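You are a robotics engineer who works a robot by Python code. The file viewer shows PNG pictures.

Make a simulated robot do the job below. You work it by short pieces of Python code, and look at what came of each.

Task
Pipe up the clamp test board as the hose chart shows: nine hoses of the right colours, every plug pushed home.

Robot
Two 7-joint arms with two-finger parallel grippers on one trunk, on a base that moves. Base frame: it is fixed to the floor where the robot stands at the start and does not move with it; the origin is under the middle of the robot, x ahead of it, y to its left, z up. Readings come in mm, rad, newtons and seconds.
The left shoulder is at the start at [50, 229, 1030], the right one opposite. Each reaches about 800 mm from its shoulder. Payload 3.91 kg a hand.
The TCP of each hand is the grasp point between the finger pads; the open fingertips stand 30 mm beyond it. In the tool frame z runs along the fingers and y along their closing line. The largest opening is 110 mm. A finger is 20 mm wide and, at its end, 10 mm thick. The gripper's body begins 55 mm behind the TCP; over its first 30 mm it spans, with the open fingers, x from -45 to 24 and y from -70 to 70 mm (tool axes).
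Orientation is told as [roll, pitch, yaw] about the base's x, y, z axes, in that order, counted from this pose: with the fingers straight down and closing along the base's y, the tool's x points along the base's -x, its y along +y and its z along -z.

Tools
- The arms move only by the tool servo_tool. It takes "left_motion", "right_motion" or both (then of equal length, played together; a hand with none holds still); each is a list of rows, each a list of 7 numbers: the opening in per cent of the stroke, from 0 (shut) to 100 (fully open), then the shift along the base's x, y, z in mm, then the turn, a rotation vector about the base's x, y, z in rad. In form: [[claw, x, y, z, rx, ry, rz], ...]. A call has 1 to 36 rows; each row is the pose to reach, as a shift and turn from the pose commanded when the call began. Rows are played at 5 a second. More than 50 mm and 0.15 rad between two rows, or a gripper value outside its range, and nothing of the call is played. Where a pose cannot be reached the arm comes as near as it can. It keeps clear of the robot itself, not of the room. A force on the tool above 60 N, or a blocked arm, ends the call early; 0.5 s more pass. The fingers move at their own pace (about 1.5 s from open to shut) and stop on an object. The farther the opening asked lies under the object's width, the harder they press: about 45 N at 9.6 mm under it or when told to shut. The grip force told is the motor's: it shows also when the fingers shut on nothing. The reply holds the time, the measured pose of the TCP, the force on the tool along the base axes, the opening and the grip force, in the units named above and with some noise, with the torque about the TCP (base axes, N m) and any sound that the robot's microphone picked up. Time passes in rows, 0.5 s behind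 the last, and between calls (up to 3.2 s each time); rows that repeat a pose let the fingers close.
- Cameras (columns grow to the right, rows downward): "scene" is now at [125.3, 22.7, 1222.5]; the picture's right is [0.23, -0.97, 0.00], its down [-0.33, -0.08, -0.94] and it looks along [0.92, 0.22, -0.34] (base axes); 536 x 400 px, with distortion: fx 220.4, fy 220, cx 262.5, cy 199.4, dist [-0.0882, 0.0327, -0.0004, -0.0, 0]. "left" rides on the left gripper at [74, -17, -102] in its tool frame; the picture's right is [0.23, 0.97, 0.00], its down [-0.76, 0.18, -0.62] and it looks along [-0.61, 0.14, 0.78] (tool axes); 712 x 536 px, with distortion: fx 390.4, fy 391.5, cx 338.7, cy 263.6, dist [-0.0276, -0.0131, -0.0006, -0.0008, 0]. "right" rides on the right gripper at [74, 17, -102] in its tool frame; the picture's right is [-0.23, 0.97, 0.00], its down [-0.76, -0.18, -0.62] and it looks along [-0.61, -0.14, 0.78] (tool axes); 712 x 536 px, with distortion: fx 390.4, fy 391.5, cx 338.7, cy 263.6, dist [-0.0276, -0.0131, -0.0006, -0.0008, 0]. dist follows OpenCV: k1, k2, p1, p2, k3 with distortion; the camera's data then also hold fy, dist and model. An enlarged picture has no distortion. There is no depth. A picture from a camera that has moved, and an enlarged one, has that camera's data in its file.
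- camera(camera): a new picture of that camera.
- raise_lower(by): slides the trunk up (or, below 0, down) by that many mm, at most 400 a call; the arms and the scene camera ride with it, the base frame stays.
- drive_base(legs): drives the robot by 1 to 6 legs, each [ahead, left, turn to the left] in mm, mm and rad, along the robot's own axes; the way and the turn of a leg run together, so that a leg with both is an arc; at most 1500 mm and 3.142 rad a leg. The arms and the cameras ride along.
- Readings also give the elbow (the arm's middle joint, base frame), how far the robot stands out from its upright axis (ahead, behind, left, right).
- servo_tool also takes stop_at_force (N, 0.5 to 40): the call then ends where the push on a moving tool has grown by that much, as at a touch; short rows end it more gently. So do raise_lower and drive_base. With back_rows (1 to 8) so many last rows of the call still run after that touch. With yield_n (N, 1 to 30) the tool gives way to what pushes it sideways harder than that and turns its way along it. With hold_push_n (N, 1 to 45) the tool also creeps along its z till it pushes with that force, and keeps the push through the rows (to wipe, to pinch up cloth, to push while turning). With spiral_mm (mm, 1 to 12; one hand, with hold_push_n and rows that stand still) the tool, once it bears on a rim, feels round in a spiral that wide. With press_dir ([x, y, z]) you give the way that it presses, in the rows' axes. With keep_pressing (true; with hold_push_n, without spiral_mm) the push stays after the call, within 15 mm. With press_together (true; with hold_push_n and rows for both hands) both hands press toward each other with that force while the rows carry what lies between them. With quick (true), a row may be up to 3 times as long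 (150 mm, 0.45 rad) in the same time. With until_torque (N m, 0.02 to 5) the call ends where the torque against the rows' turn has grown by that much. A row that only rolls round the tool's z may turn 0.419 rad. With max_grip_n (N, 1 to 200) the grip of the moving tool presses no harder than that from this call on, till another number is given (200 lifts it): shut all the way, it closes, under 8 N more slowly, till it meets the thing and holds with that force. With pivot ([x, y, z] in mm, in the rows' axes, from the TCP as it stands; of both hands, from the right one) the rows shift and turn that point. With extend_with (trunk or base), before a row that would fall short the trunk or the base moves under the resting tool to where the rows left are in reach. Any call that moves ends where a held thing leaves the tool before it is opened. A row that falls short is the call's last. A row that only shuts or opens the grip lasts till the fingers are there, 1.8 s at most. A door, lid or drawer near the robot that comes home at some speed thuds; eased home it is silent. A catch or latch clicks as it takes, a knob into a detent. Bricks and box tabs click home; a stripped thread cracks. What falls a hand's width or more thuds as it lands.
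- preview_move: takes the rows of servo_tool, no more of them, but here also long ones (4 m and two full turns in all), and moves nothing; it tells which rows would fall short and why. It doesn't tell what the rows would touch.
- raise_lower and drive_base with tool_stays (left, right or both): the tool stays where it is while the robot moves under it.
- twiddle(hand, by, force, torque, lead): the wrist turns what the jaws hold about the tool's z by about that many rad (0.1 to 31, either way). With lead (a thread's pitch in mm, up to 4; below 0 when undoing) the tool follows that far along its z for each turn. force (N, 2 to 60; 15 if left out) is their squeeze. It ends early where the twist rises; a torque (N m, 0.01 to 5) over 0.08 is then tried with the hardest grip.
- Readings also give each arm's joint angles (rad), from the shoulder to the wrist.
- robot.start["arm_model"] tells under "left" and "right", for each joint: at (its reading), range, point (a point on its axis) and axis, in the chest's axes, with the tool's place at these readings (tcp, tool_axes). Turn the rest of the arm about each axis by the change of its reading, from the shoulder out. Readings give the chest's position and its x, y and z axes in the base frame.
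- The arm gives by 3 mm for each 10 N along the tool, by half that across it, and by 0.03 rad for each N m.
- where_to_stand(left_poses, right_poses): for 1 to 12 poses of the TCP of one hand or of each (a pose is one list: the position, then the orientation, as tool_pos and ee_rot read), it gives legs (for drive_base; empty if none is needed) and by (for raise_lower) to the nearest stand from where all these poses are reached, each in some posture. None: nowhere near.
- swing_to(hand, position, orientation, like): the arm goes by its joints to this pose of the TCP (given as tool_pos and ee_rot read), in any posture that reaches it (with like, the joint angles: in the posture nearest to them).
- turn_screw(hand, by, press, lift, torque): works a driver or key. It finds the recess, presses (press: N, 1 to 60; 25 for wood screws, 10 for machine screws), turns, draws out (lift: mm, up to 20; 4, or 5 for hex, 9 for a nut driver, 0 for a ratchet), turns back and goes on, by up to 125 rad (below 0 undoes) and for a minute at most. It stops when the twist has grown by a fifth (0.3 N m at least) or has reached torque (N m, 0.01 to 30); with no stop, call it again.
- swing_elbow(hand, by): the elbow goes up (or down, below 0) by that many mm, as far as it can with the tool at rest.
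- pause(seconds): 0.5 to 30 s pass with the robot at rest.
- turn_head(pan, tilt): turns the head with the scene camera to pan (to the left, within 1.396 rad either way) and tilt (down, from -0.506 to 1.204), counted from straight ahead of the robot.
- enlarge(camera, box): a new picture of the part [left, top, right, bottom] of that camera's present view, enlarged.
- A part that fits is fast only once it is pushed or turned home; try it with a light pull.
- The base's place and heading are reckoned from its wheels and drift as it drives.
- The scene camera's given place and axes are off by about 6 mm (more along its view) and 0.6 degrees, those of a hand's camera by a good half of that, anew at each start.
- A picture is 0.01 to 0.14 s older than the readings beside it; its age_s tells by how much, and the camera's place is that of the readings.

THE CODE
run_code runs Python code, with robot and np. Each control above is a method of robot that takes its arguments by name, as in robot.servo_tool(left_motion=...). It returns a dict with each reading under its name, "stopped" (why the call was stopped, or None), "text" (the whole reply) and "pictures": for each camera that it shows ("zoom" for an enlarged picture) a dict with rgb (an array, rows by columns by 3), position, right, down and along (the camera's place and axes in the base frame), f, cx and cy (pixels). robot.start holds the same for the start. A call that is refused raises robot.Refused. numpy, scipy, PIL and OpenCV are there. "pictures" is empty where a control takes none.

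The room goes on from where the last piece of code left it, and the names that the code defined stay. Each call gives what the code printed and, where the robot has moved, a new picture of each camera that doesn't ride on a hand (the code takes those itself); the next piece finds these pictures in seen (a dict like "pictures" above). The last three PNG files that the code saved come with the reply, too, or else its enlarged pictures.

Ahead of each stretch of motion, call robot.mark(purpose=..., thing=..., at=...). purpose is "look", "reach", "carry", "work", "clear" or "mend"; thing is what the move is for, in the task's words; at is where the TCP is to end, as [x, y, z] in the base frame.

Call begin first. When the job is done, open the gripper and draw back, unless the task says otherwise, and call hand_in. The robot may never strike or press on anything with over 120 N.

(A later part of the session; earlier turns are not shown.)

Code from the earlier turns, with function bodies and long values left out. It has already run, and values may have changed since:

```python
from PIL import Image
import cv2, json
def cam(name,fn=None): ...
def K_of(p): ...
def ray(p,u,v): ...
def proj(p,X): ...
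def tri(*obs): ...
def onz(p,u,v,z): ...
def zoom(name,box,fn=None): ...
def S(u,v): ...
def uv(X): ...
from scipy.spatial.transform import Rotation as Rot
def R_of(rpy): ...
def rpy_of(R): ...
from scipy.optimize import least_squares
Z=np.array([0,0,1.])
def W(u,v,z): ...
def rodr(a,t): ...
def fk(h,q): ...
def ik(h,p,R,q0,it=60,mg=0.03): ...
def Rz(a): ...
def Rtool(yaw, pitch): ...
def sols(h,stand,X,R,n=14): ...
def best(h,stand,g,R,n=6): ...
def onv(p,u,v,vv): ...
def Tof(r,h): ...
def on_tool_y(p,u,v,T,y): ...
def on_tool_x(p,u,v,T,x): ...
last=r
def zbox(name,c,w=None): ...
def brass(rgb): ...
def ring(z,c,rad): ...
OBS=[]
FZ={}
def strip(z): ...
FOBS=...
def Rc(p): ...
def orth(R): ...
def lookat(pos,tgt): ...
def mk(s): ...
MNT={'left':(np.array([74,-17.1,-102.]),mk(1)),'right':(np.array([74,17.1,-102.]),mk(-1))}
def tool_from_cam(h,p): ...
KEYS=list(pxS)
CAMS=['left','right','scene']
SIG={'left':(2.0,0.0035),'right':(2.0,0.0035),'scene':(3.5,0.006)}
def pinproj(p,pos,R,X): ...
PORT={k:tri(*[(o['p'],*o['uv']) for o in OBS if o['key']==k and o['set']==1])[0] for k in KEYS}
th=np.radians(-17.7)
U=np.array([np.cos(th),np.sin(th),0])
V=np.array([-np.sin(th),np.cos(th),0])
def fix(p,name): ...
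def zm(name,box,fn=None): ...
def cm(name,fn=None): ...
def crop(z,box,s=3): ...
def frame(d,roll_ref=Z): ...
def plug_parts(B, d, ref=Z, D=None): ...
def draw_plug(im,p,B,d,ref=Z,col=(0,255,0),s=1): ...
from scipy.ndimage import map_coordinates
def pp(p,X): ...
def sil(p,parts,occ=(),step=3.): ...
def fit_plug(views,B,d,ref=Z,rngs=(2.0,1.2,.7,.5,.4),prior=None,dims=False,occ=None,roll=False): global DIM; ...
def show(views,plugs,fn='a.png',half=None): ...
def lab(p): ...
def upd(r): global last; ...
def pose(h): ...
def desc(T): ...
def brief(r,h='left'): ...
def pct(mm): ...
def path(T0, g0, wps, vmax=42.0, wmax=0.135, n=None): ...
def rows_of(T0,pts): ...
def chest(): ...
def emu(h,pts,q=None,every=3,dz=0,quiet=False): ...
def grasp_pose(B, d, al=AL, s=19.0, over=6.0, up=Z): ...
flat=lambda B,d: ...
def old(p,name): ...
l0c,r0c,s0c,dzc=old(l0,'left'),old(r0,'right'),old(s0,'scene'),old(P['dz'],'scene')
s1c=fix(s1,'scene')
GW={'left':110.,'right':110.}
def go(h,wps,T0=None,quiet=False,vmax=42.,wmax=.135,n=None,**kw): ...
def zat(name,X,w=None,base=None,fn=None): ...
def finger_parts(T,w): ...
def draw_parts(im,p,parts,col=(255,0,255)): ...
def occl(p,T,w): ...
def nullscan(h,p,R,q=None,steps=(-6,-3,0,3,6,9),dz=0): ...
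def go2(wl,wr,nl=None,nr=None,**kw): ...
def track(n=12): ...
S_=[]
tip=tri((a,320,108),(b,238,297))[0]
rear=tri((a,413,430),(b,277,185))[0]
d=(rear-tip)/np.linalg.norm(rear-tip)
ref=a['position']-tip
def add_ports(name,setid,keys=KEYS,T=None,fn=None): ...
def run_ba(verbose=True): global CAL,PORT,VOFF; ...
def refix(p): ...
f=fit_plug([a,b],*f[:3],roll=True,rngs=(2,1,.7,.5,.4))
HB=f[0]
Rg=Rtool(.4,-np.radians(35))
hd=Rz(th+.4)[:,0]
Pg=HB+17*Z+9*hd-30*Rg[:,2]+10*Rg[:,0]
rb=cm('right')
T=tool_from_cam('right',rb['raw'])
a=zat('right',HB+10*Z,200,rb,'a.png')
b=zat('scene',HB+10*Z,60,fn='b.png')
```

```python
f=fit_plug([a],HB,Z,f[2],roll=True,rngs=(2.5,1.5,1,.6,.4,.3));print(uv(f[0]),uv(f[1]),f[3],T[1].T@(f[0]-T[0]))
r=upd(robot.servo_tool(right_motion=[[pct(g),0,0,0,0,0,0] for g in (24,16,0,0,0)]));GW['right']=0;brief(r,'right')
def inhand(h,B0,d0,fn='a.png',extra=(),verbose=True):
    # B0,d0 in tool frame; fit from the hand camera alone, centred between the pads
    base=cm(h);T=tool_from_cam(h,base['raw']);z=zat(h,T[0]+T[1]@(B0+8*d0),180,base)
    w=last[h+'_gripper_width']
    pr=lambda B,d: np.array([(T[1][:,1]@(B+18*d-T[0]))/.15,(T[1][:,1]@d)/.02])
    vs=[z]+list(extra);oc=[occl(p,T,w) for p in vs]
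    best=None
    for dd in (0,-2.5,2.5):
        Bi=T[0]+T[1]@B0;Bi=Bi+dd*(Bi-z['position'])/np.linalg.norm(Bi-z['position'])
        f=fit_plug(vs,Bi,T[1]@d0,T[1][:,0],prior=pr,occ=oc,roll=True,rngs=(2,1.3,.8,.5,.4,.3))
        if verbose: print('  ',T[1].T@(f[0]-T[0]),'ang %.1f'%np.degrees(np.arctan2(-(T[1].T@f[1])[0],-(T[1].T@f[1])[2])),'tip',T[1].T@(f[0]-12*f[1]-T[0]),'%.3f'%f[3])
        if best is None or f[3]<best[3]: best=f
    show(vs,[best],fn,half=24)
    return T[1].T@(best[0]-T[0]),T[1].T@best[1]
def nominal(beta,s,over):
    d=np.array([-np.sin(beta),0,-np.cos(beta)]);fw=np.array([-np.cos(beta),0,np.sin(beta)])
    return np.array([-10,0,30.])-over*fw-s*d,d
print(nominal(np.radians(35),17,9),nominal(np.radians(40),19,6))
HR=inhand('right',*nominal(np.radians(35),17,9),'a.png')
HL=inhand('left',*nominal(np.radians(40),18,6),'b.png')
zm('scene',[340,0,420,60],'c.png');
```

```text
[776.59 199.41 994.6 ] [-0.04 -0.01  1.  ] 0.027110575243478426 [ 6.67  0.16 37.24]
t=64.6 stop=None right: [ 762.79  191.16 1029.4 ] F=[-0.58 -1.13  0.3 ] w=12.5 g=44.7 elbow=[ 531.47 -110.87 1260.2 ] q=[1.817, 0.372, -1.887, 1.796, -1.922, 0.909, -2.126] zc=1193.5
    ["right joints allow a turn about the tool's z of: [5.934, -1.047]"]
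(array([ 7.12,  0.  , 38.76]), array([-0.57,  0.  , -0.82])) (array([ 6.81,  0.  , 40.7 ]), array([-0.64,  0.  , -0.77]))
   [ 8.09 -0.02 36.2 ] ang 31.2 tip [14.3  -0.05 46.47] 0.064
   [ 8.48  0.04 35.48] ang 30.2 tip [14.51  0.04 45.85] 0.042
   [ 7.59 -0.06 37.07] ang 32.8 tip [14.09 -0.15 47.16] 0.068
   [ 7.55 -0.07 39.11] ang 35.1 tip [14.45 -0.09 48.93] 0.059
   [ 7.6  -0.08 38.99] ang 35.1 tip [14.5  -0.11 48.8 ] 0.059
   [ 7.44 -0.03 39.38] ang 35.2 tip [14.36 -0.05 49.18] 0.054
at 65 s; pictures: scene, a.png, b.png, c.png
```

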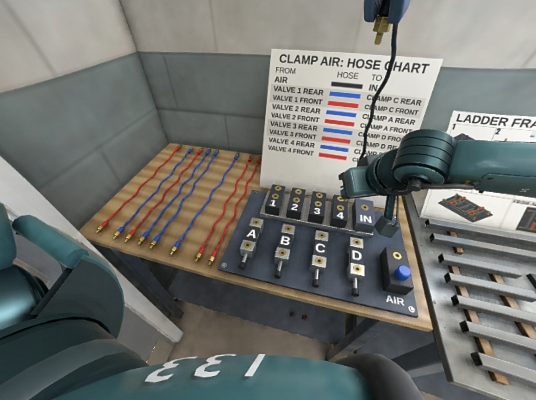

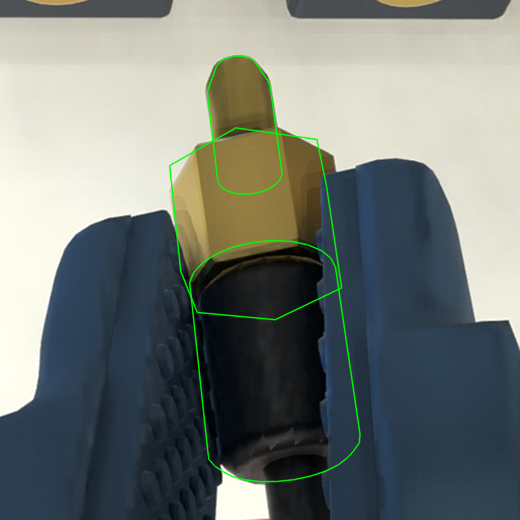

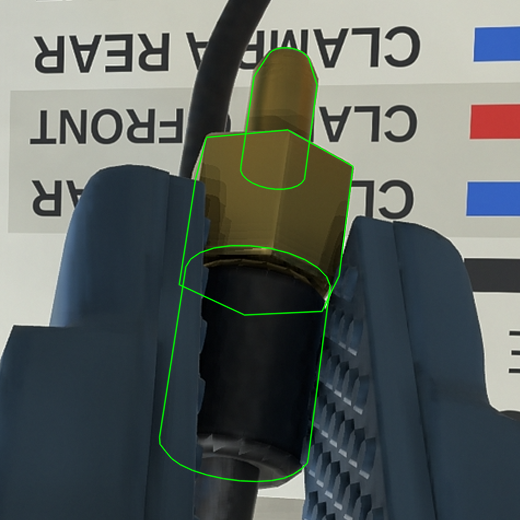

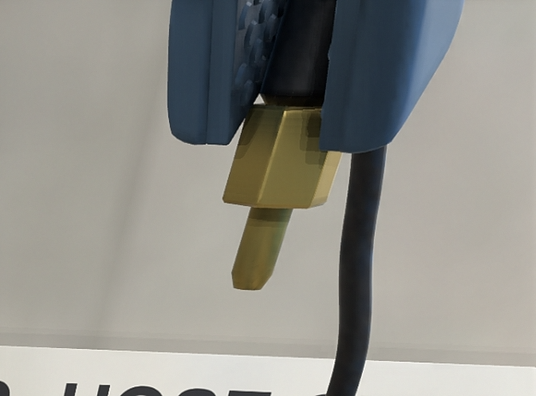

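```python
def tang(d): return np.degrees(np.arctan2(-d[0],-d[2]))
def inhand(h,B0,d0,fn='a.png',sig=2.,verbose=True,w=12.):
    base=cm(h);T=tool_from_cam(h,base['raw']);z=zat(h,T[0]+T[1]@(B0+8*d0),180,base)
    pr=lambda B,d: np.array([(T[1][:,1]@(B+18*d-T[0]))/.15,(T[1][:,1]@d)/.01,*[(tang(T[1].T@d)-tang(d0))/sig]*12])
    oc=[occl(z,T,w)];best=None
    for ro in (0,20,40):
        Bi=T[0]+T[1]@B0;a0,b0,_=frame(T[1]@d0,T[1][:,0]);ref=a0*np.cos(np.radians(ro))+b0*np.sin(np.radians(ro))
        f=fit_plug([z],Bi,T[1]@d0,ref,prior=pr,occ=oc,roll=True,rngs=(2.5,1.5,1,.7,.5,.4,.3))
        if verbose: print('  ',T[1].T@(f[0]-T[0]),'ang %.1f'%tang(T[1].T@f[1]),'tip',T[1].T@(f[0]-12*f[1]-T[0]),'%.3f'%f[3])
        if best is None or f[3]<best[3]: best=f
    show([z],[best],fn,half=24)
    return T[1].T@(best[0]-T[0]),T[1].T@best[1]
HR=inhand('right',*nominal(np.radians(35),16,9),'a.png')
HL=inhand('left',*nominal(np.radians(40),18,6),'b.png')
TLc=pose('left');z=zat('scene',TLc[0]+TLc[1]@HL[0],60)
for a0 in (35,40,45):
    d0=TLc[1]@nominal(np.radians(a0),0,0)[1]
    f=fit_plug([z],TLc[0]+TLc[1]@HL[0],d0,TLc[1][:,0],occ=[occl(z,TLc,12)],roll=True,rngs=(3,2,1,.7,.5,.3),prior=lambda B,d:np.array([(TLc[1][:,1]@d)/.001]))
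    print(TLc[1].T@(f[0]-TLc[0]),tang(TLc[1].T@f[1]),f[3])
show([z],[f],'c.png',half=24)
```

```text
[ 7.2  -0.13 37.56] ang 34.8 tip [14.04 -0.22 47.42] 0.038
   [ 7.53 -0.08 37.64] ang 34.5 tip [14.33 -0.16 47.53] 0.058
   [ 7.49 -0.1  37.72] ang 34.4 tip [14.27 -0.18 47.63] 0.053
   [ 7.37 -0.06 40.32] ang 39.5 tip [14.99 -0.11 49.58] 0.047
   [ 7.49 -0.06 38.98] ang 39.1 tip [15.05 -0.17 48.29] 0.064
   [ 6.8   0.06 41.43] ang 39.1 tip [14.37  0.05 50.74] 0.059
[ 6.66  2.71 43.99] 36.51348072854537 0.054308450207946696
[11.38  0.39 38.44] 40.48284229904829 0.03896236371136595
[16.8  -2.1  33.02] 44.352034713679245 0.06164397183674576
at 65 s; pictures: a.png, b.png, c.png
```

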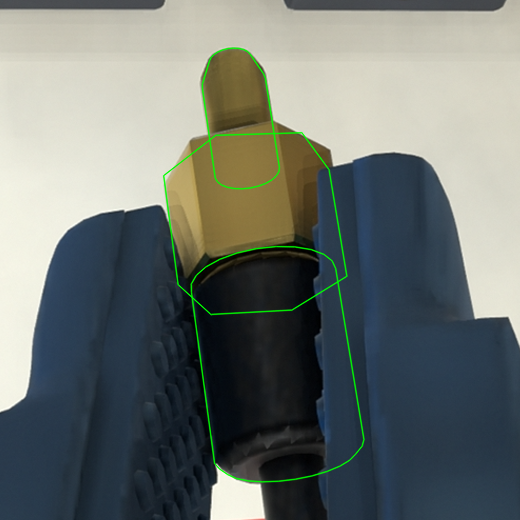

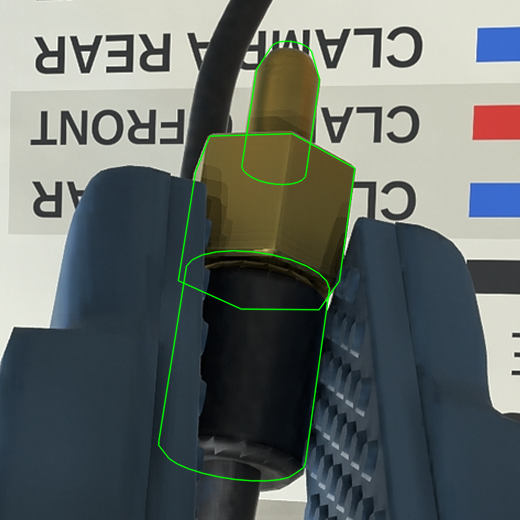

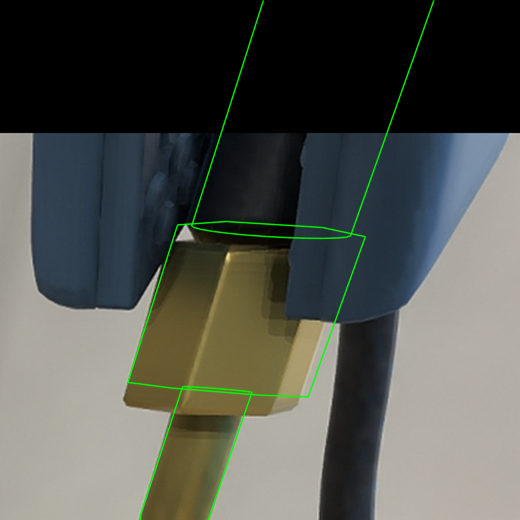

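```python
HR=(np.array([7.4,-0.1,37.4]),nominal(np.radians(35),0,0)[1]);HL=(np.array([7.2,0,40.3]),nominal(np.radians(40),0,0)[1])
def ins_pose(H,port,yaw,h):
    R=Rtool(yaw,-np.radians(tang(H[1])));return port+Z*h-R@H[0],R
Pr,Rr_=ins_pose(HR,PORT['AIR'],.4,19);Pl,Rl_=ins_pose(HL,PORT['IN'],-.4,24)
wr=[(Pr+W(15,45,55),Rr_,0),(Pr+W(0,3,15),Rr_,0),(Pr,Rr_,0)]
wl=[(W(755,205,1170),Rtool(-.42,-.68),0),(Pl+W(-10,8,60),Rl_,0),(Pl,Rl_,0)]
TL=pose('left');TRr=pose('right');pl=path(TL,0,wl,n=18);pr=path(TRr,0,wr,n=11);pr+=[pr[-1]]*7
emu('left',pl,every=4);emu('right',pr,every=6)
print([int(np.linalg.norm(a[0]-b[0])) for a,b in zip(pl,pr)])
pv=robot.preview_move(left_motion=rows_of(TL,pl),right_motion=rows_of(TRr,pr))['text'];print(pv)
if 'every row' in pv:
    robot.mark(purpose='carry',thing='black hose, plugs to AIR and IN',at=[float(a) for a in Pr])
    go2(wl,wr,18,11)
    zr=zat('right',PORT['AIR']+Z*15,180,fn='a.png');zl=zat('left',PORT['IN']+Z*15,180,fn='b.png')
```

```text
0 [ 666.32  247.58 1346.  ] elbow [ 542.47  587.34 1420.25] [ 2.52  0.51 -1.63  1.79  1.9  -1.46  1.07] err 0.000
4 [ 711.18  230.49 1260.05] elbow [ 574.15  578.53 1394.14] [ 2.38  0.5  -1.75  1.89  1.7  -1.28  1.17] err 0.000
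8 [ 758.71  202.37 1162.2 ] elbow [ 611.47  545.23 1359.45] [ 2.2   0.41 -1.9   1.87  1.44 -1.11  1.31] err 0.000
12 [ 804.6   156.72 1067.55] elbow [ 643.86  485.62 1308.9 ] [ 1.99  0.24 -2.01  1.66  1.23 -0.98  1.41] err 0.000
16 [825.97 137.01 975.96] elbow [ 658.29  449.88 1251.97] [ 1.79  0.13 -2.1   1.5   1.06 -0.88  1.5 ] err 0.000
17 [826.71 136.52 969.31] elbow [ 658.87  448.18 1247.74] [ 1.78  0.12 -2.11  1.49  1.04 -0.87  1.5 ] err 0.000
0 [ 759.33  188.19 1029.3 ] elbow [ 528.68 -115.07 1260.21] [ 1.82  0.39 -1.89  1.82 -1.93  0.91 -2.12] err 0.000
6 [ 710.9    84.3  1001.43] elbow [ 457.82 -201.56 1245.48] [ 1.82  0.75 -1.99  2.07 -2.03  0.84 -2.2 ] err 0.000
12 [701.3   52.79 953.79] elbow [ 440.22 -218.61 1219.63] [ 1.73  0.83 -2.05  2.07 -2.17  0.75 -2.21] err 0.000
17 [701.3   52.79 953.79] elbow [ 440.22 -218.61 1219.63] [ 1.73  0.83 -2.05  2.07 -2.17  0.75 -2.21] err 0.000
[335, 320, 300, 282, 267, 256, 249, 249, 247, 237, 221, 202, 185, 171, 161, 154, 152, 151]
every row is in reach
t=68.6 stop=None left: [826.85 138.44 966.6 ] F=[-0.13  0.06 -0.8 ] w=12.0 g=44.7 elbow=[ 660.68  450.6  1244.9 ] q=[1.759, 0.131, -2.101, 1.492, 1.009, -0.874, 1.511] zc=1194.8
    ["left joints allow a turn about the tool's z of: [4.712, -2.793]", "right joints allow a turn about the tool's z of: [6.283, -1.222]"]
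t=68.6 stop=None right: [703.49  50.37 953.8 ] F=[ 0.63 -0.32 -0.5 ] w=12.5 g=45.0 elbow=[ 440.14 -221.05 1218.4 ] q=[1.716, 0.84, -2.042, 2.059, -2.168, 0.75, -2.227] zc=1194.8
    ["left joints allow a turn about the tool's z of: [4.712, -2.793]", "right joints allow a turn about the tool's z of: [6.283, -1.222]"]
at 69 s; pictures: scene, a.png, b.png
```

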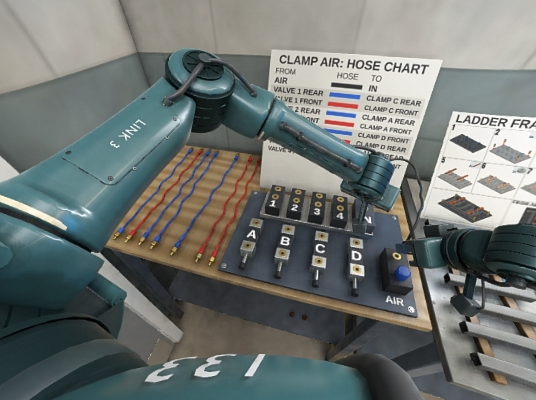

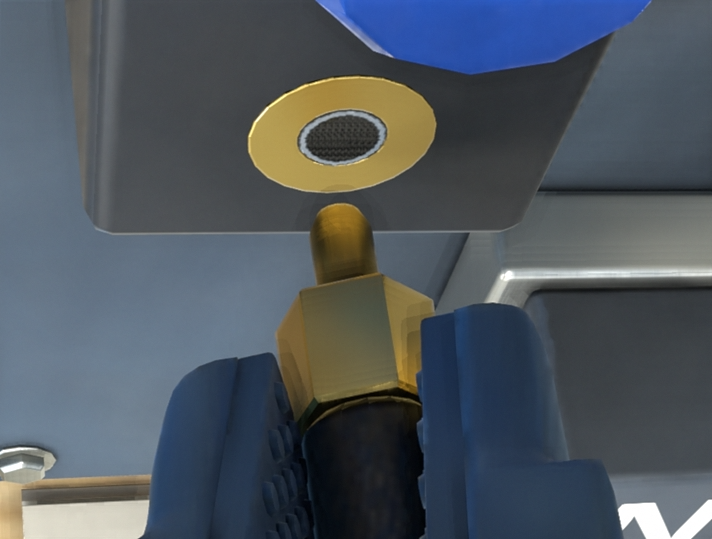

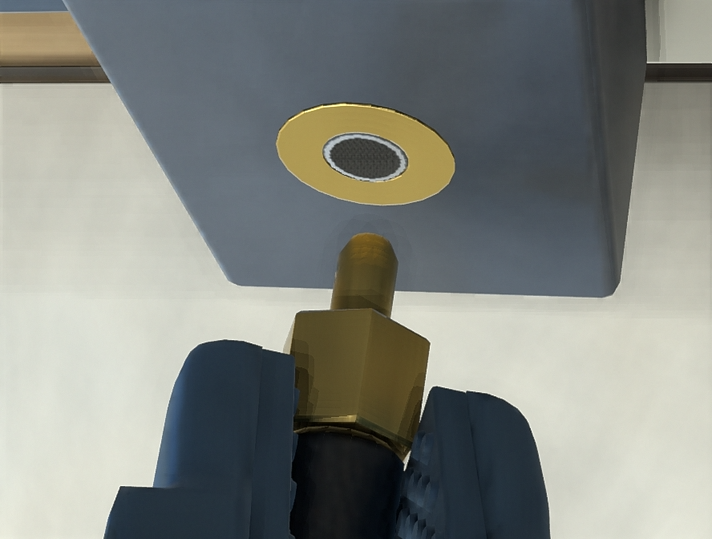

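```python
RING=9.45
def fit_ring(z,X0,occ=(),rad=None,im=None):
    X=np.array(X0,float);rad=rad or RING;t=np.arange(120)*np.pi/60;E=np.outer(np.cos(t),U)+np.outer(np.sin(t),V)
    f=cv2.GaussianBlur(z['rgb'].astype(np.float32),(0,0),1.0);b=(f[...,0]-f[...,2])/(f.sum(2)/3+20)
    sc=z['f']/((X-z['position'])@z['along'])
    for rg in (3.,1.5,.7,.4):
        q=pp(z,X+rad*E);tn=np.roll(q,-1,0)-np.roll(q,1,0);n=np.stack([tn[:,1],-tn[:,0]],1);n/=np.linalg.norm(n,axis=1)[:,None]
        if ((q-q.mean(0))*n).sum()<0:n=-n
        ok=np.array([all(cv2.pointPolygonTest(o,(float(a[0]),float(a[1])),True)<-.8*sc for o in occ) for a in q])
        N=max(3,rg*sc);ts=np.arange(-N,N,.25);G=q[:,None]+ts[None,:,None]*n[:,None]
        g=-np.gradient(map_coordinates(b,[G[...,1],G[...,0]],order=1,mode='nearest'),axis=1);g=cv2.GaussianBlur(g,(0,0),sigmaX=3,sigmaY=.01)
        Y=q+ts[g.argmax(1),None]*n;w=np.clip(g.max(1)/np.median(g.max(1)),0,1)*ok
        s=least_squares(lambda x:np.r_[((pp(z,x+rad*E)-Y)*n).sum(1)*w/sc/.08,(x-X0)/4],X,loss='cauchy');X=s.x
    return X,float(np.median(np.abs(s.fun[:120][ok]))*.08),int(ok.sum())
def plug_hulls(z,B,d): return [cv2.convexHull(pp(z,a).astype(np.float32)) for a in plug_parts(B,d)]
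def aim(h,H,key,z=None,fn='a.png',w=12.):
    base=cm(h);T=tool_from_cam(h,base['raw']);Tr=Tof(last,h)
    z=zat(h,PORT[key]+Z*14,170,base)
    B=T[0]+T[1]@H[0];d=T[1]@H[1]
    X,e,n=fit_ring(z,PORT[key],plug_hulls(z,B,d)+occl(z,T,w))
    Xt_ring=T[1].T@(X-T[0]);Xt_map=(T[1].T@(PORT[key]-T[0])+Tr[1].T@(PORT[key]-Tr[0]))/2
    c=T[1].T@(z['position']-T[0]);ry=(Xt_ring-c)/np.linalg.norm(Xt_ring-c)
    dr,dm=(Xt_ring-c)@ry,(Xt_map-c)@ry;Xt=c+ry*(dr+dm)/2
    off=T[1]@(Xt-(H[0]-12*H[1]))
    print(f'{key}: ring depth {dr:.1f} map depth {dm:.1f} (fit {e:.3f}, {n} pts); map off ray {uv(T[1]@(Xt_map-c-ry*dm))}; port - tip {uv(off)}; lean {uv(d)[:2]*57.3}')
    im=z['rgb'].copy();draw_plug(im,z,B,d,T[1][:,0]);t=np.arange(48)*np.pi/24
    cv2.polylines(im,[(pp(z,X+RING*(np.outer(np.cos(t),U)+np.outer(np.sin(t),V)))*16).astype(np.int32)],True,(255,0,255),1,cv2.LINE_AA,4)
    Image.fromarray(im).save(fn)
    return off,z
offR,zr=aim('right',HR,'AIR',fn='a.png');offL,zl=aim('left',HL,'IN',fn='b.png')
zat('scene',PORT['AIR']+Z*15,60,fn='c.png');
```

```text
AIR: ring depth 159.3 map depth 160.6 (fit 0.026, 120 pts); map off ray [0.05 0.43 0.23]; port - tip [-2.87  0.74 -6.93]; lean [-0.17 -0.14]
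IN: ring depth 169.6 map depth 170.1 (fit 0.020, 120 pts); map off ray [-0.35  0.7  -0.9 ]; port - tip [-0.66 -1.96 -8.97]; lean [-0.41  0.31]
at 69 s; pictures: a.png, b.png, c.png
```

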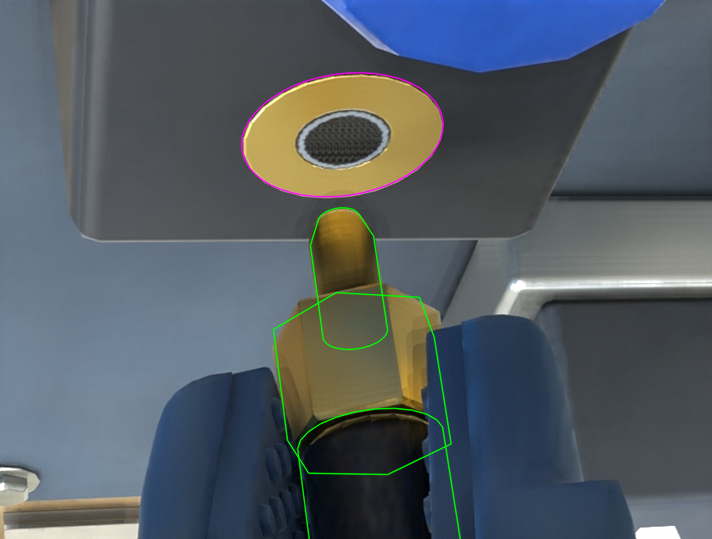

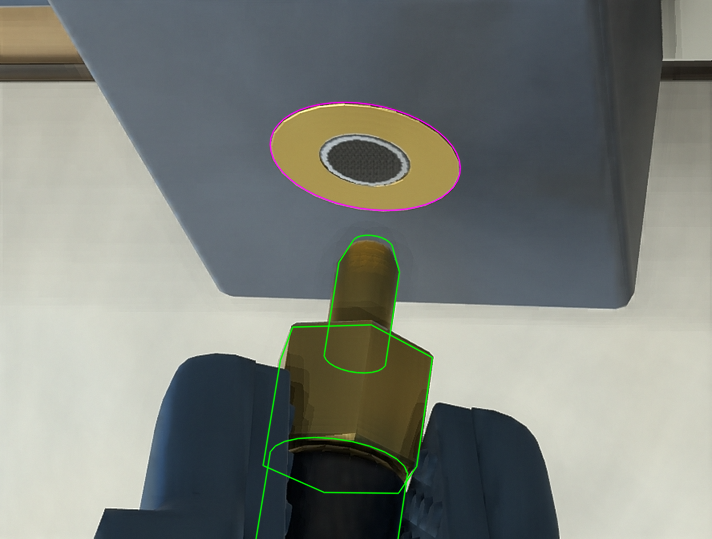

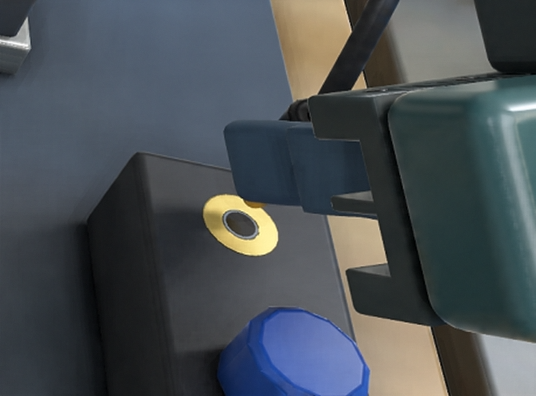

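```python
robot.mark(purpose='work',thing='black hose plug into AIR',at=[float(a) for a in Pr-Z*19])
o=offR*np.array([1,1,0])
zs=[1.5,3.5,5.5]+list(np.arange(7,22.1,1.5))
r=upd(robot.servo_tool(right_motion=[[0,*map(float,o*min(1,.6*(i+1))-Z*z),0,0,0] for i,z in enumerate(zs)],stop_at_force=8));brief(r,'right');print(r['right_ft_torque'])
offR,zr=aim('right',HR,'AIR',fn='a.png')
```

```text
t=71.5 stop=stopped in row 12 (right hand): the force on the tool changed by as much as was asked; the commanded pose now lies on the row's line, as far along as the tool got right: [699.27  52.07 942.1 ] F=[-0.12  0.38  0.1 ] w=12.5 g=45.1 elbow=[ 439.51 -221.04 1208.7 ] q=[1.674, 0.841, -2.042, 2.061, -2.231, 0.744, -2.192] zc=1194.7
    ["right joints allow a turn about the tool's z of: [6.283, -1.222]", "stopped in row 12 (right hand): the force on the tool changed by as much as was asked; the commanded pose now lies on the row's line, as far along as the tool got"]
[0.03, 0.0, 0.0]
AIR: ring depth 155.4 map depth 157.6 (fit 0.026, 77 pts); map off ray [ 0.   -0.3  -0.13]; port - tip [1.04 0.04 5.07]; lean [-0.42 -0.28]
at 71 s; pictures: scene, a.png
```

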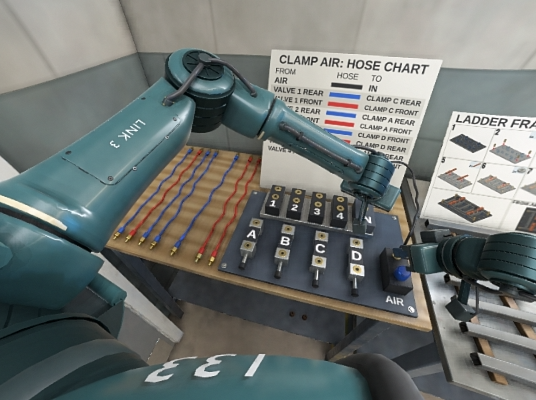

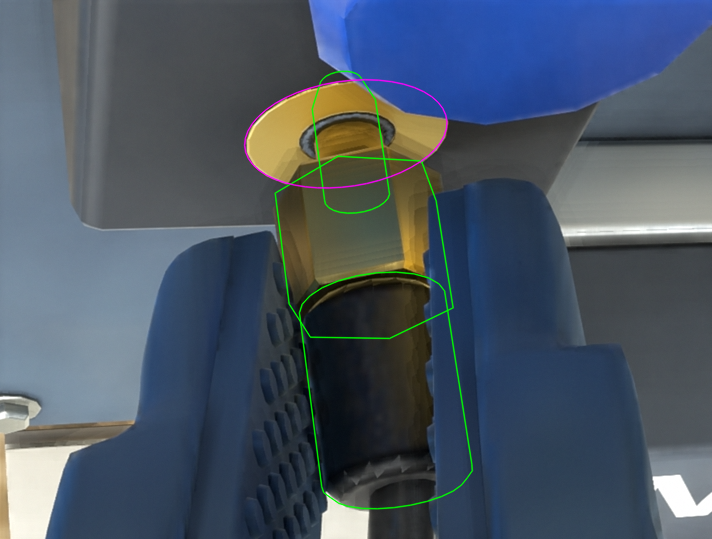

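```python
r=upd(robot.servo_tool(right_motion=[[0,0,0,-float(z),0,0,0] for z in list(np.arange(1.5,13.6,1.5))+[13.5,13.5]],stop_at_force=30));brief(r,'right');print(r['right_ft_torque'])
offR,zr=aim('right',HR,'AIR',fn='a.png')
```

```text
t=73.8 stop=None right: [699.83  51.3  935.1 ] F=[-2.58 -4.08 15.4 ] w=12.5 g=45.1 elbow=[ 443.27 -221.31 1205.8 ] q=[1.653, 0.838, -2.039, 2.054, -2.258, 0.74, -2.182] zc=1196.3
    ["right joints allow a turn about the tool's z of: [6.283, -1.222]", 'heard: snap']
[-0.04, -0.14, -0.07]
AIR: ring depth 144.8 map depth 154.0 (fit 0.026, 57 pts); map off ray [0.24 0.02 0.45]; port - tip [-3.03 -0.4  12.61]; lean [-0.74 -0.2 ]
at 74 s; pictures: scene, a.png
```

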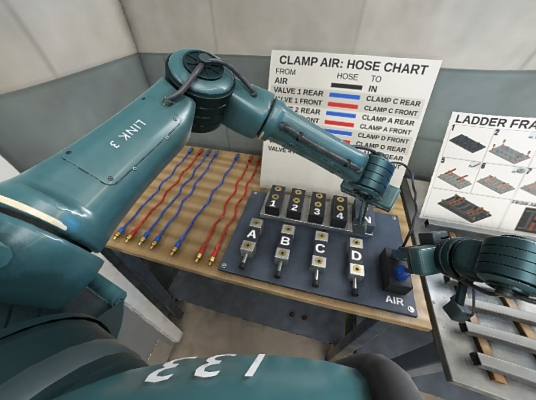

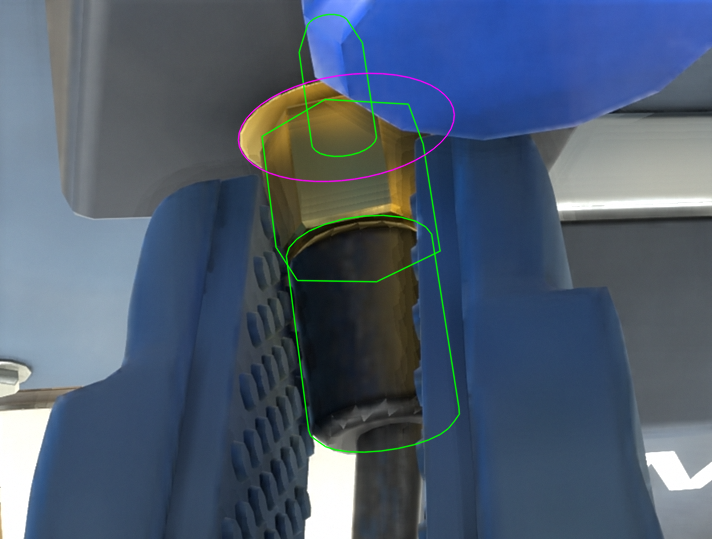

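```python
r=upd(robot.servo_tool(right_motion=[[0,0,0,float(z),0,0,0] for z in (4,7,9,9,9)]));brief(r,'right');print(r['right_ft_torque'])
zat('right',PORT['AIR']+Z*14,170,fn='a.png');
```

```text
t=74.9 stop=None right: [700.46  50.66 937.4 ] F=[ 1.33 -2.2   1.  ] w=12.5 g=45.1 elbow=[ 444.51 -218.29 1207.4 ] q=[1.663, 0.833, -2.04, 2.053, -2.232, 0.747, -2.192] zc=1196.0
    ["right joints allow a turn about the tool's z of: [6.283, -1.222]"]
[-0.06, -0.01, -0.09]
at 75 s; pictures: scene, a.png
```

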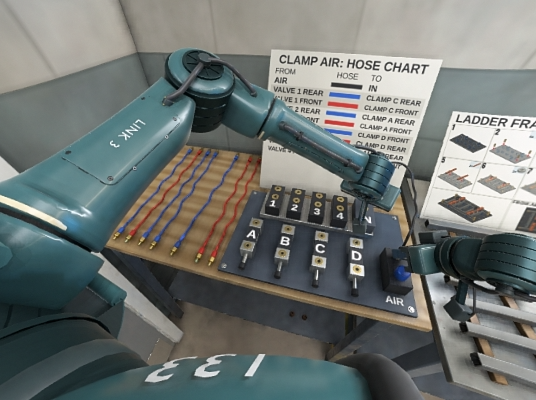

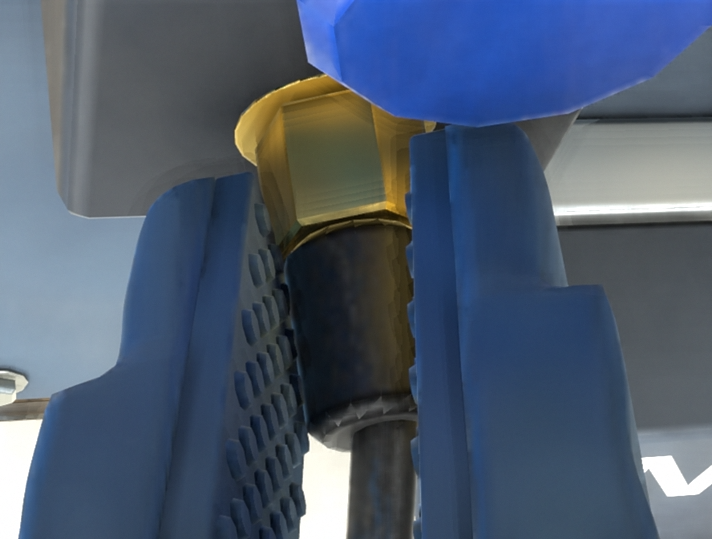

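```python
r=upd(robot.servo_tool(right_motion=[[0,0,0,float(z),0,0,0] for z in (1.5,3,3,3)]));brief(r,'right');print(r['right_ft_torque'])
zat('right',PORT['AIR']+Z*14,170,fn='a.png');
```

```text
t=75.8 stop=None right: [700.77  50.66 937.7 ] F=[-0.67 -0.21 -3.4 ] w=12.5 g=45.4 elbow=[ 440.53 -217.98 1209.1 ] q=[1.669, 0.831, -2.042, 2.049, -2.211, 0.747, -2.206] zc=1196.0
    ["right joints allow a turn about the tool's z of: [6.283, -1.222]"]
[0.02, 0.22, 0.0]
at 76 s; pictures: scene, a.png
```

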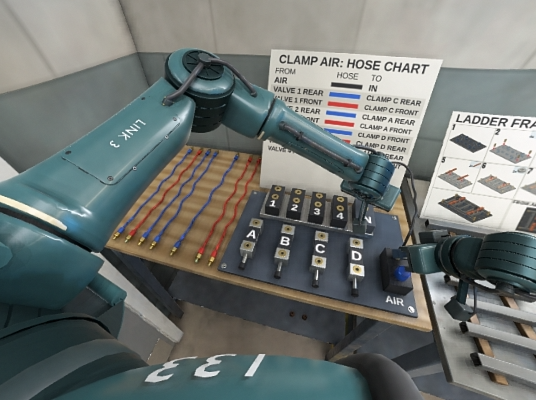

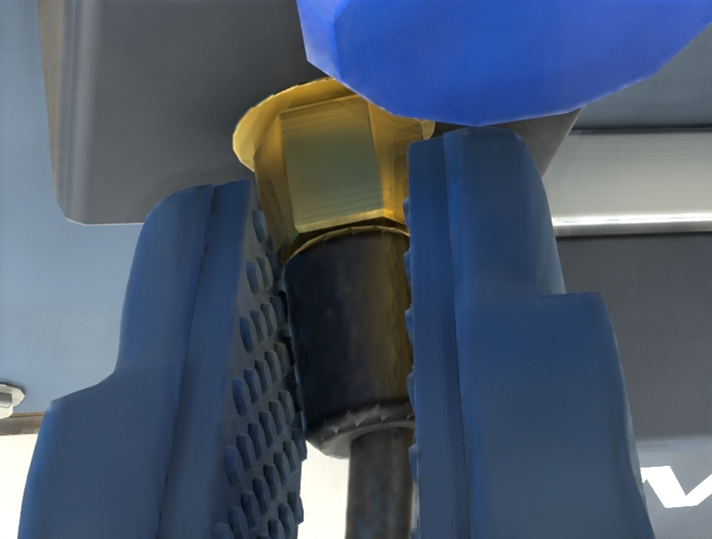

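```python
offL,zl=aim('left',HL,'IN',fn='b.png')
robot.mark(purpose='work',thing='black hose plug into IN',at=[float(a) for a in Pl-Z*24])
o=offL*np.array([1,1,0]);D=-offL[2]+5
zs=np.array([.15,.4,.62,.78,.9,1])*D
r=upd(robot.servo_tool(left_motion=[[0,*map(float,o*min(1,.6*(i+1))-Z*z),0,0,0] for i,z in enumerate(zs)],right_motion=[[pct(28),0,0,-min(3,1.5*(i+1)),0,0,0] for i in range(len(zs))]));GW['right']=28;brief(r,'left');brief(r,'right')
offL,zl=aim('left',HL,'IN',fn='a.png');zat('right',PORT['AIR']+Z*14,170,fn='b.png');
```

```text
IN: ring depth 169.1 map depth 169.5 (fit 0.015, 120 pts); map off ray [-0.54  0.96 -1.33]; port - tip [-1.02 -1.64 -8.56]; lean [-0.35  0.27]
t=77.3 stop=None left: [825.31 136.38 954.2 ] F=[-0.02  1.04  2.9 ] w=12.0 g=44.9 elbow=[ 664.71  447.16 1236.7 ] q=[1.731, 0.122, -2.105, 1.478, 0.974, -0.871, 1.532] zc=1196.2
    ["left joints allow a turn about the tool's z of: [4.712, -2.793]", "right joints allow a turn about the tool's z of: [6.283, -1.222]"]
t=77.3 stop=None right: [698.52  52.77 937.  ] F=[ 0.11 -1.01  0.5 ] w=27.4 g=0.1 elbow=[ 440.46 -218.74 1207.9 ] q=[1.663, 0.834, -2.039, 2.053, -2.227, 0.744, -2.197] zc=1196.2
    ["left joints allow a turn about the tool's z of: [4.712, -2.793]", "right joints allow a turn about the tool's z of: [6.283, -1.222]"]
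IN: ring depth 163.6 map depth 164.5 (fit 0.031, 97 pts); map off ray [-0.13  1.13 -0.86]; port - tip [ 0.02 -0.12  3.34]; lean [-0.65  0.26]
at 77 s; pictures: scene, a.png, b.png
```

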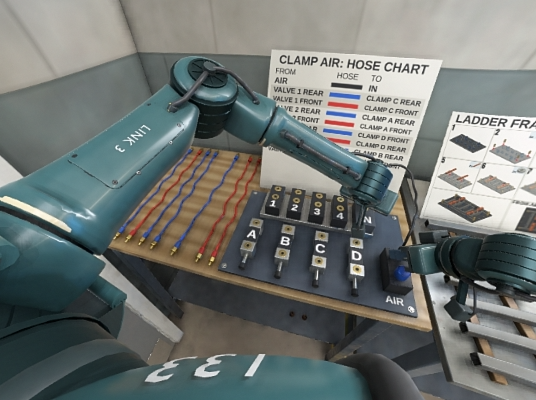

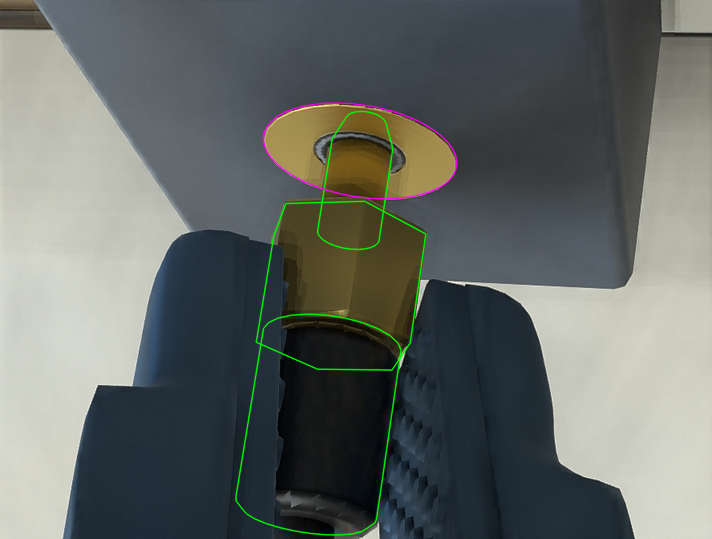

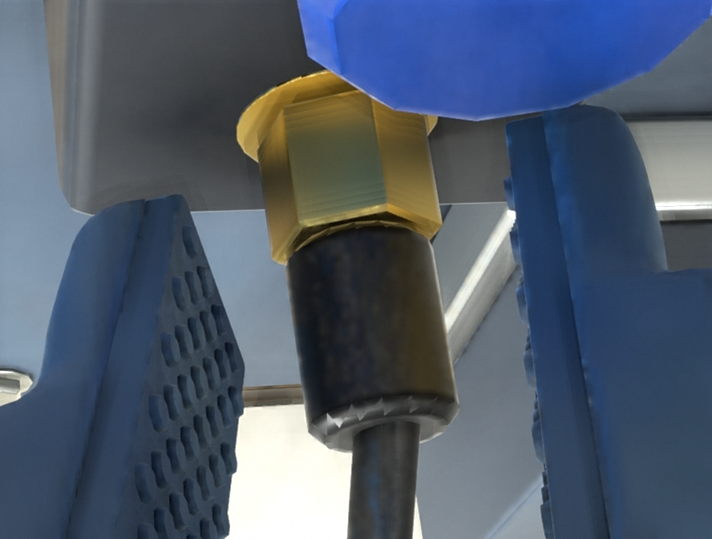

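```python
r=upd(robot.servo_tool(left_motion=[[0,0,0,-float(z),0,0,0] for z in (2.5,5,7.5,10,12,14,14)],stop_at_force=30));brief(r,'left');print(r['left_ft_torque'])
offL,zl=aim('left',HL,'IN',fn='a.png');zat('left',PORT['IN']+Z*14,170,fn='b.png');
```

```text
t=78.9 stop=None left: [825.75 136.62 944.6 ] F=[-0.48  1.84 13.1 ] w=12.0 g=45.4 elbow=[ 659.7   445.46 1226.6 ] q=[1.707, 0.119, -2.11, 1.471, 0.934, -0.871, 1.555] zc=1196.1
    ["left joints allow a turn about the tool's z of: [4.887, -2.793]", 'heard: snap']
[-0.07, -0.15, 0.02]
IN: ring depth 160.1 map depth 160.3 (fit 0.030, 63 pts); map off ray [ 0.02  0.68 -0.37]; port - tip [-0.37  0.03 11.54]; lean [-1.14  0.45]
at 79 s; pictures: scene, a.png, b.png
```

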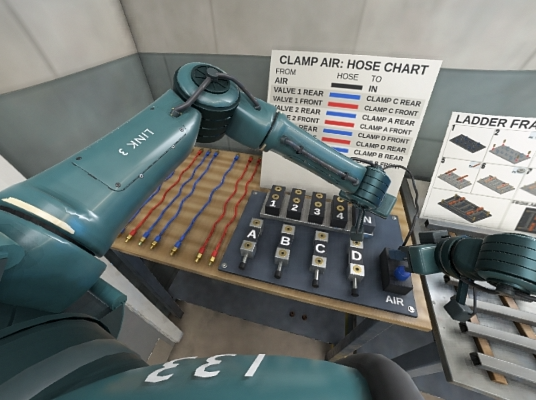

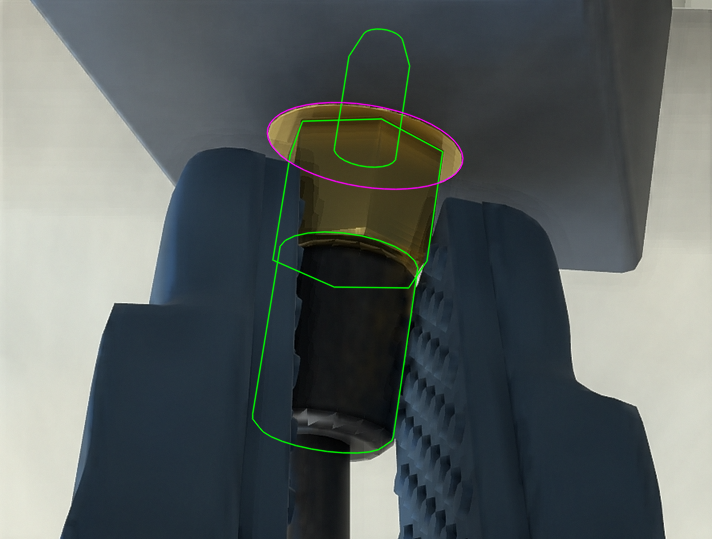

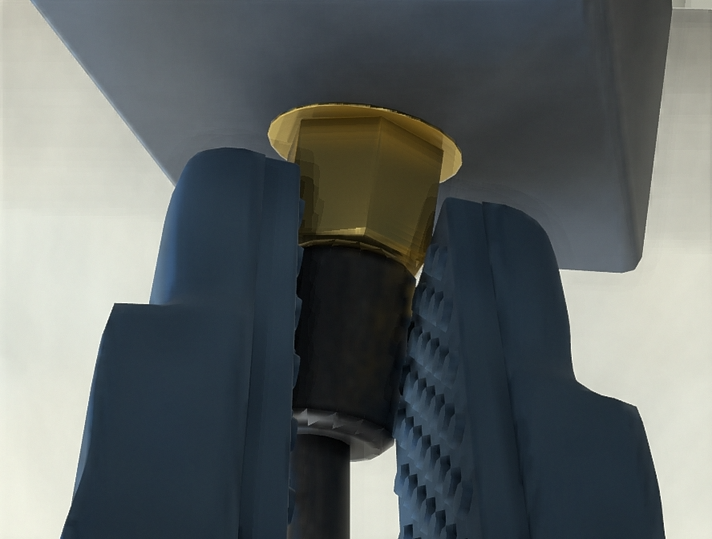

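```python
TL=pose('left');TRr=pose('right')
robot.mark(purpose='clear',thing='black hose',at=[float(a) for a in W(700,330,1080)])
L0=(TL[0]+Z*5,TL[1]);zl_=TL[1][:,2];zr_=TRr[1][:,2]
pl=[(TL[0]+Z*4,TL[1],0),(TL[0]+Z*5,TL[1],20),(TL[0]+Z*5,TL[1],26)]+path(L0,26,[(L0[0]-45*zl_,TL[1],26),(W(720,250,1070),Rtool(-.3,-.45),26),(W(700,360,1080),Rtool(-.15,-.1),26)])
pr=path(TRr,28,[(TRr[0]-45*zr_,TRr[1],30),(W(640,10,1070),Rtool(.35,-.6),44)],n=9);pr+=[pr[-1]]*(len(pl)-len(pr))
emu('left',pl);emu('right',pr,every=9)
r=upd(robot.servo_tool(left_motion=rows_of(TL,pl),right_motion=rows_of(TRr,pr)));GW['left']=26;GW['right']=44;brief(r,'left');brief(r,'right')
zm('scene',[300,140,480,320],'a.png');cm('right','b.png');cm('left','c.png');
```

```text
0 [826.34 135.88 950.86] elbow [ 661.17  447.41 1231.73] [ 1.72  0.12 -2.11  1.48  0.94 -0.87  1.55] err 0.000
3 [820.06 137.76 959.85] elbow [ 660.74  451.38 1238.85] [ 1.74  0.14 -2.1   1.52  0.95 -0.89  1.56] err 0.000
6 [ 757.01  185.9  1033.75] elbow [ 646.96  503.16 1301.17] [ 1.95  0.29 -2.01  1.84  1.21 -1.06  1.54] err 0.000
9 [ 709.37  288.33 1075.72] elbow [ 616.19  594.04 1325.74] [ 2.1   0.59 -1.97  2.04  1.62 -1.23  1.36] err 0.000
12 [ 700.  360. 1080.] elbow [ 593.83  647.19 1313.36] [ 2.13  0.77 -1.99  2.03  1.83 -1.36  1.2 ] err 0.000
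0 [694.88  52.39 941.79] elbow [ 437.66 -221.26 1209.13] [ 1.67  0.85 -2.04  2.08 -2.24  0.76 -2.18] err 0.000
9 [ 640.   10. 1070.] elbow [ 347.31 -256.47 1255.8 ] [ 2.03  1.13 -1.96  2.31 -1.8   0.98 -2.41] err 0.000
12 [ 640.   10. 1070.] elbow [ 347.31 -256.47 1255.8 ] [ 2.03  1.13 -1.96  2.31 -1.8   0.98 -2.41] err 0.000
t=82.0 stop=None left: [ 697.39  361.23 1073.1 ] F=[0.1  0.03 0.3 ] w=25.9 g=0.1 elbow=[ 594.47  646.86 1305.1 ] q=[2.112, 0.777, -1.99, 2.032, 1.822, -1.354, 1.201] zc=1195.5
    ["left joints allow a turn about the tool's z of: [4.189, -1.92]", "right joints allow a turn about the tool's z of: [5.411, -0.524]"]
t=82.0 stop=None right: [ 641.79    8.84 1071.7 ] F=[-0.6  -0.09 -0.2 ] w=44.3 g=0.1 elbow=[ 346.05 -256.11 1251.8 ] q=[2.03, 1.134, -1.957, 2.307, -1.791, 0.981, -2.431] zc=1195.5
    ["left joints allow a turn about the tool's z of: [4.189, -1.92]", "right joints allow a turn about the tool's z of: [5.411, -0.524]"]
at 82 s; pictures: scene, a.png, b.png, c.png
```

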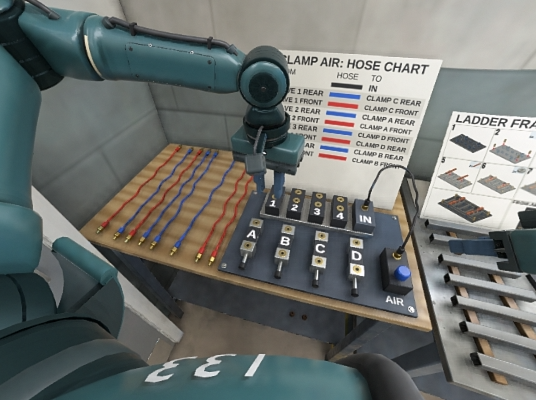

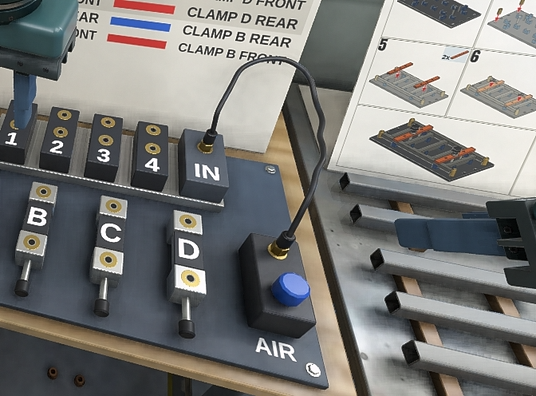

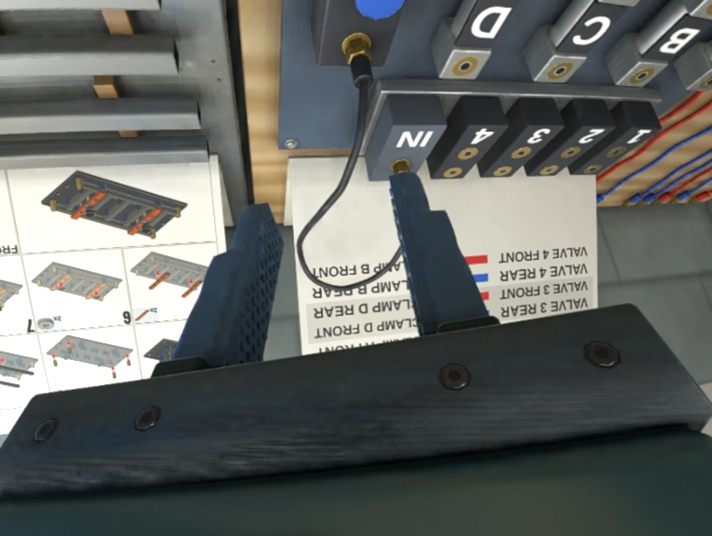

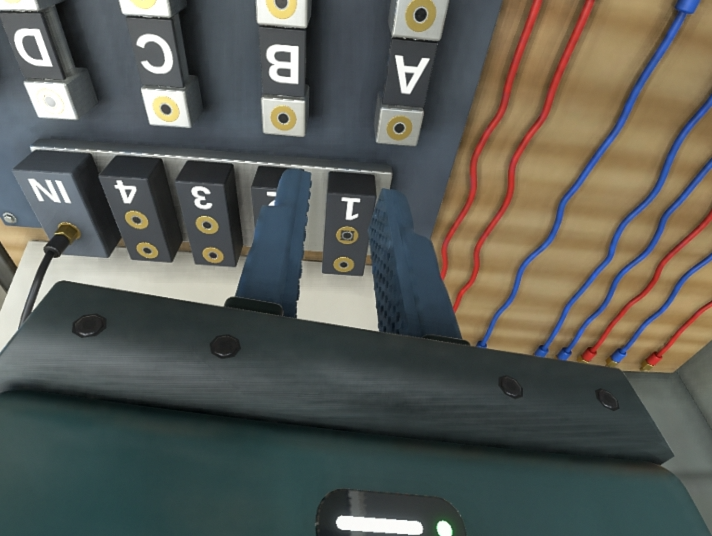

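```python
from scipy.optimize import minimize
def arch(k1,k2,L=405.,n=40):
    A=PORT[k1]+Z*28;B=PORT[k2]+Z*28;dv=B-A;D=np.hypot(dv[0],dv[1]);e=np.array([dv[0],dv[1],0])/D;ds=L/n
    def ang(x): return np.r_[np.pi/2,x,-np.pi/2]
    s=minimize(lambda x:np.sum(np.diff(ang(x))**2),np.linspace(np.pi/2,-np.pi/2,n)[1:-1],constraints=[dict(type='eq',fun=lambda x:np.array([np.cos(ang(x)).sum()*ds-D,np.sin(ang(x)).sum()*ds-dv[2]])/100)],method='SLSQP')
    a=ang(s.x);return A+np.vstack([np.zeros(3),np.cumsum(np.outer(np.cos(a),e)+np.outer(np.sin(a),Z),0)*ds])
PAIRS=[('1R','CR','blue'),('1F','CF','red'),('2R','AR','blue'),('2F','AF','red'),('3R','DF','blue'),('3F','DR','red'),('4R','BR','blue'),('4F','BF','red')]
ARCH={p[0]:arch(p[0],p[1]) for p in PAIRS};ARCH['IN']=arch('IN','AIR')
sb=cm('scene');rb=cm('right')
im=cv2.resize(sb['rgb'],None,fx=2.5,fy=2.5,interpolation=cv2.INTER_CUBIC)
for k,a in ARCH.items(): cv2.polylines(im,[((proj(sb,a)+.5)*2.5).astype(np.int32)],False,(0,255,0),1,cv2.LINE_AA)
Image.fromarray(im[300:800,550:1150]).save('a.png')
im=rb['rgb'].copy();cv2.polylines(im,[proj(rb,ARCH['IN']).astype(np.int32)],False,(0,255,0),1,cv2.LINE_AA);Image.fromarray(im).save('b.png')
print({k:round(a[:,2].max()) for k,a in ARCH.items()})
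print('chart top',uv(tri((s0c,*S(751,301)),(s1c,271,51))[0]),uv(tri((s0c,*S(1028,305)),(s1c,441,62))[0]))
add_ports('left',3,['AR','BR','CR','1R','3F','3R','4F','4R','AF'])
```

```text
{'1R': 1083, '1F': 1075, '2R': 1091, '2F': 1083, '3R': 1071, '3F': 1094, '4R': 1086, '4F': 1078, 'IN': 1096}
chart top [1063.08  446.64 1226.7 ] [1059.75   29.13 1226.62]
AR True [1.28 0.66] [1.06 1.05]
BR True [1.05 0.79] [1.06 1.05]
CR True [0.74 1.14] [1.05 1.05]
1R True [0.59 0.38] [1.07 1.07]
3F True [0.25 0.88] [1.06 1.06]
3R True [0.02 0.87] [1.07 1.06]
4F True [-0.07  1.29] [1.06 1.06]
4R True [-0.37  1.25] [1.07 1.07]
at 82 s; pictures: a.png, b.png
```

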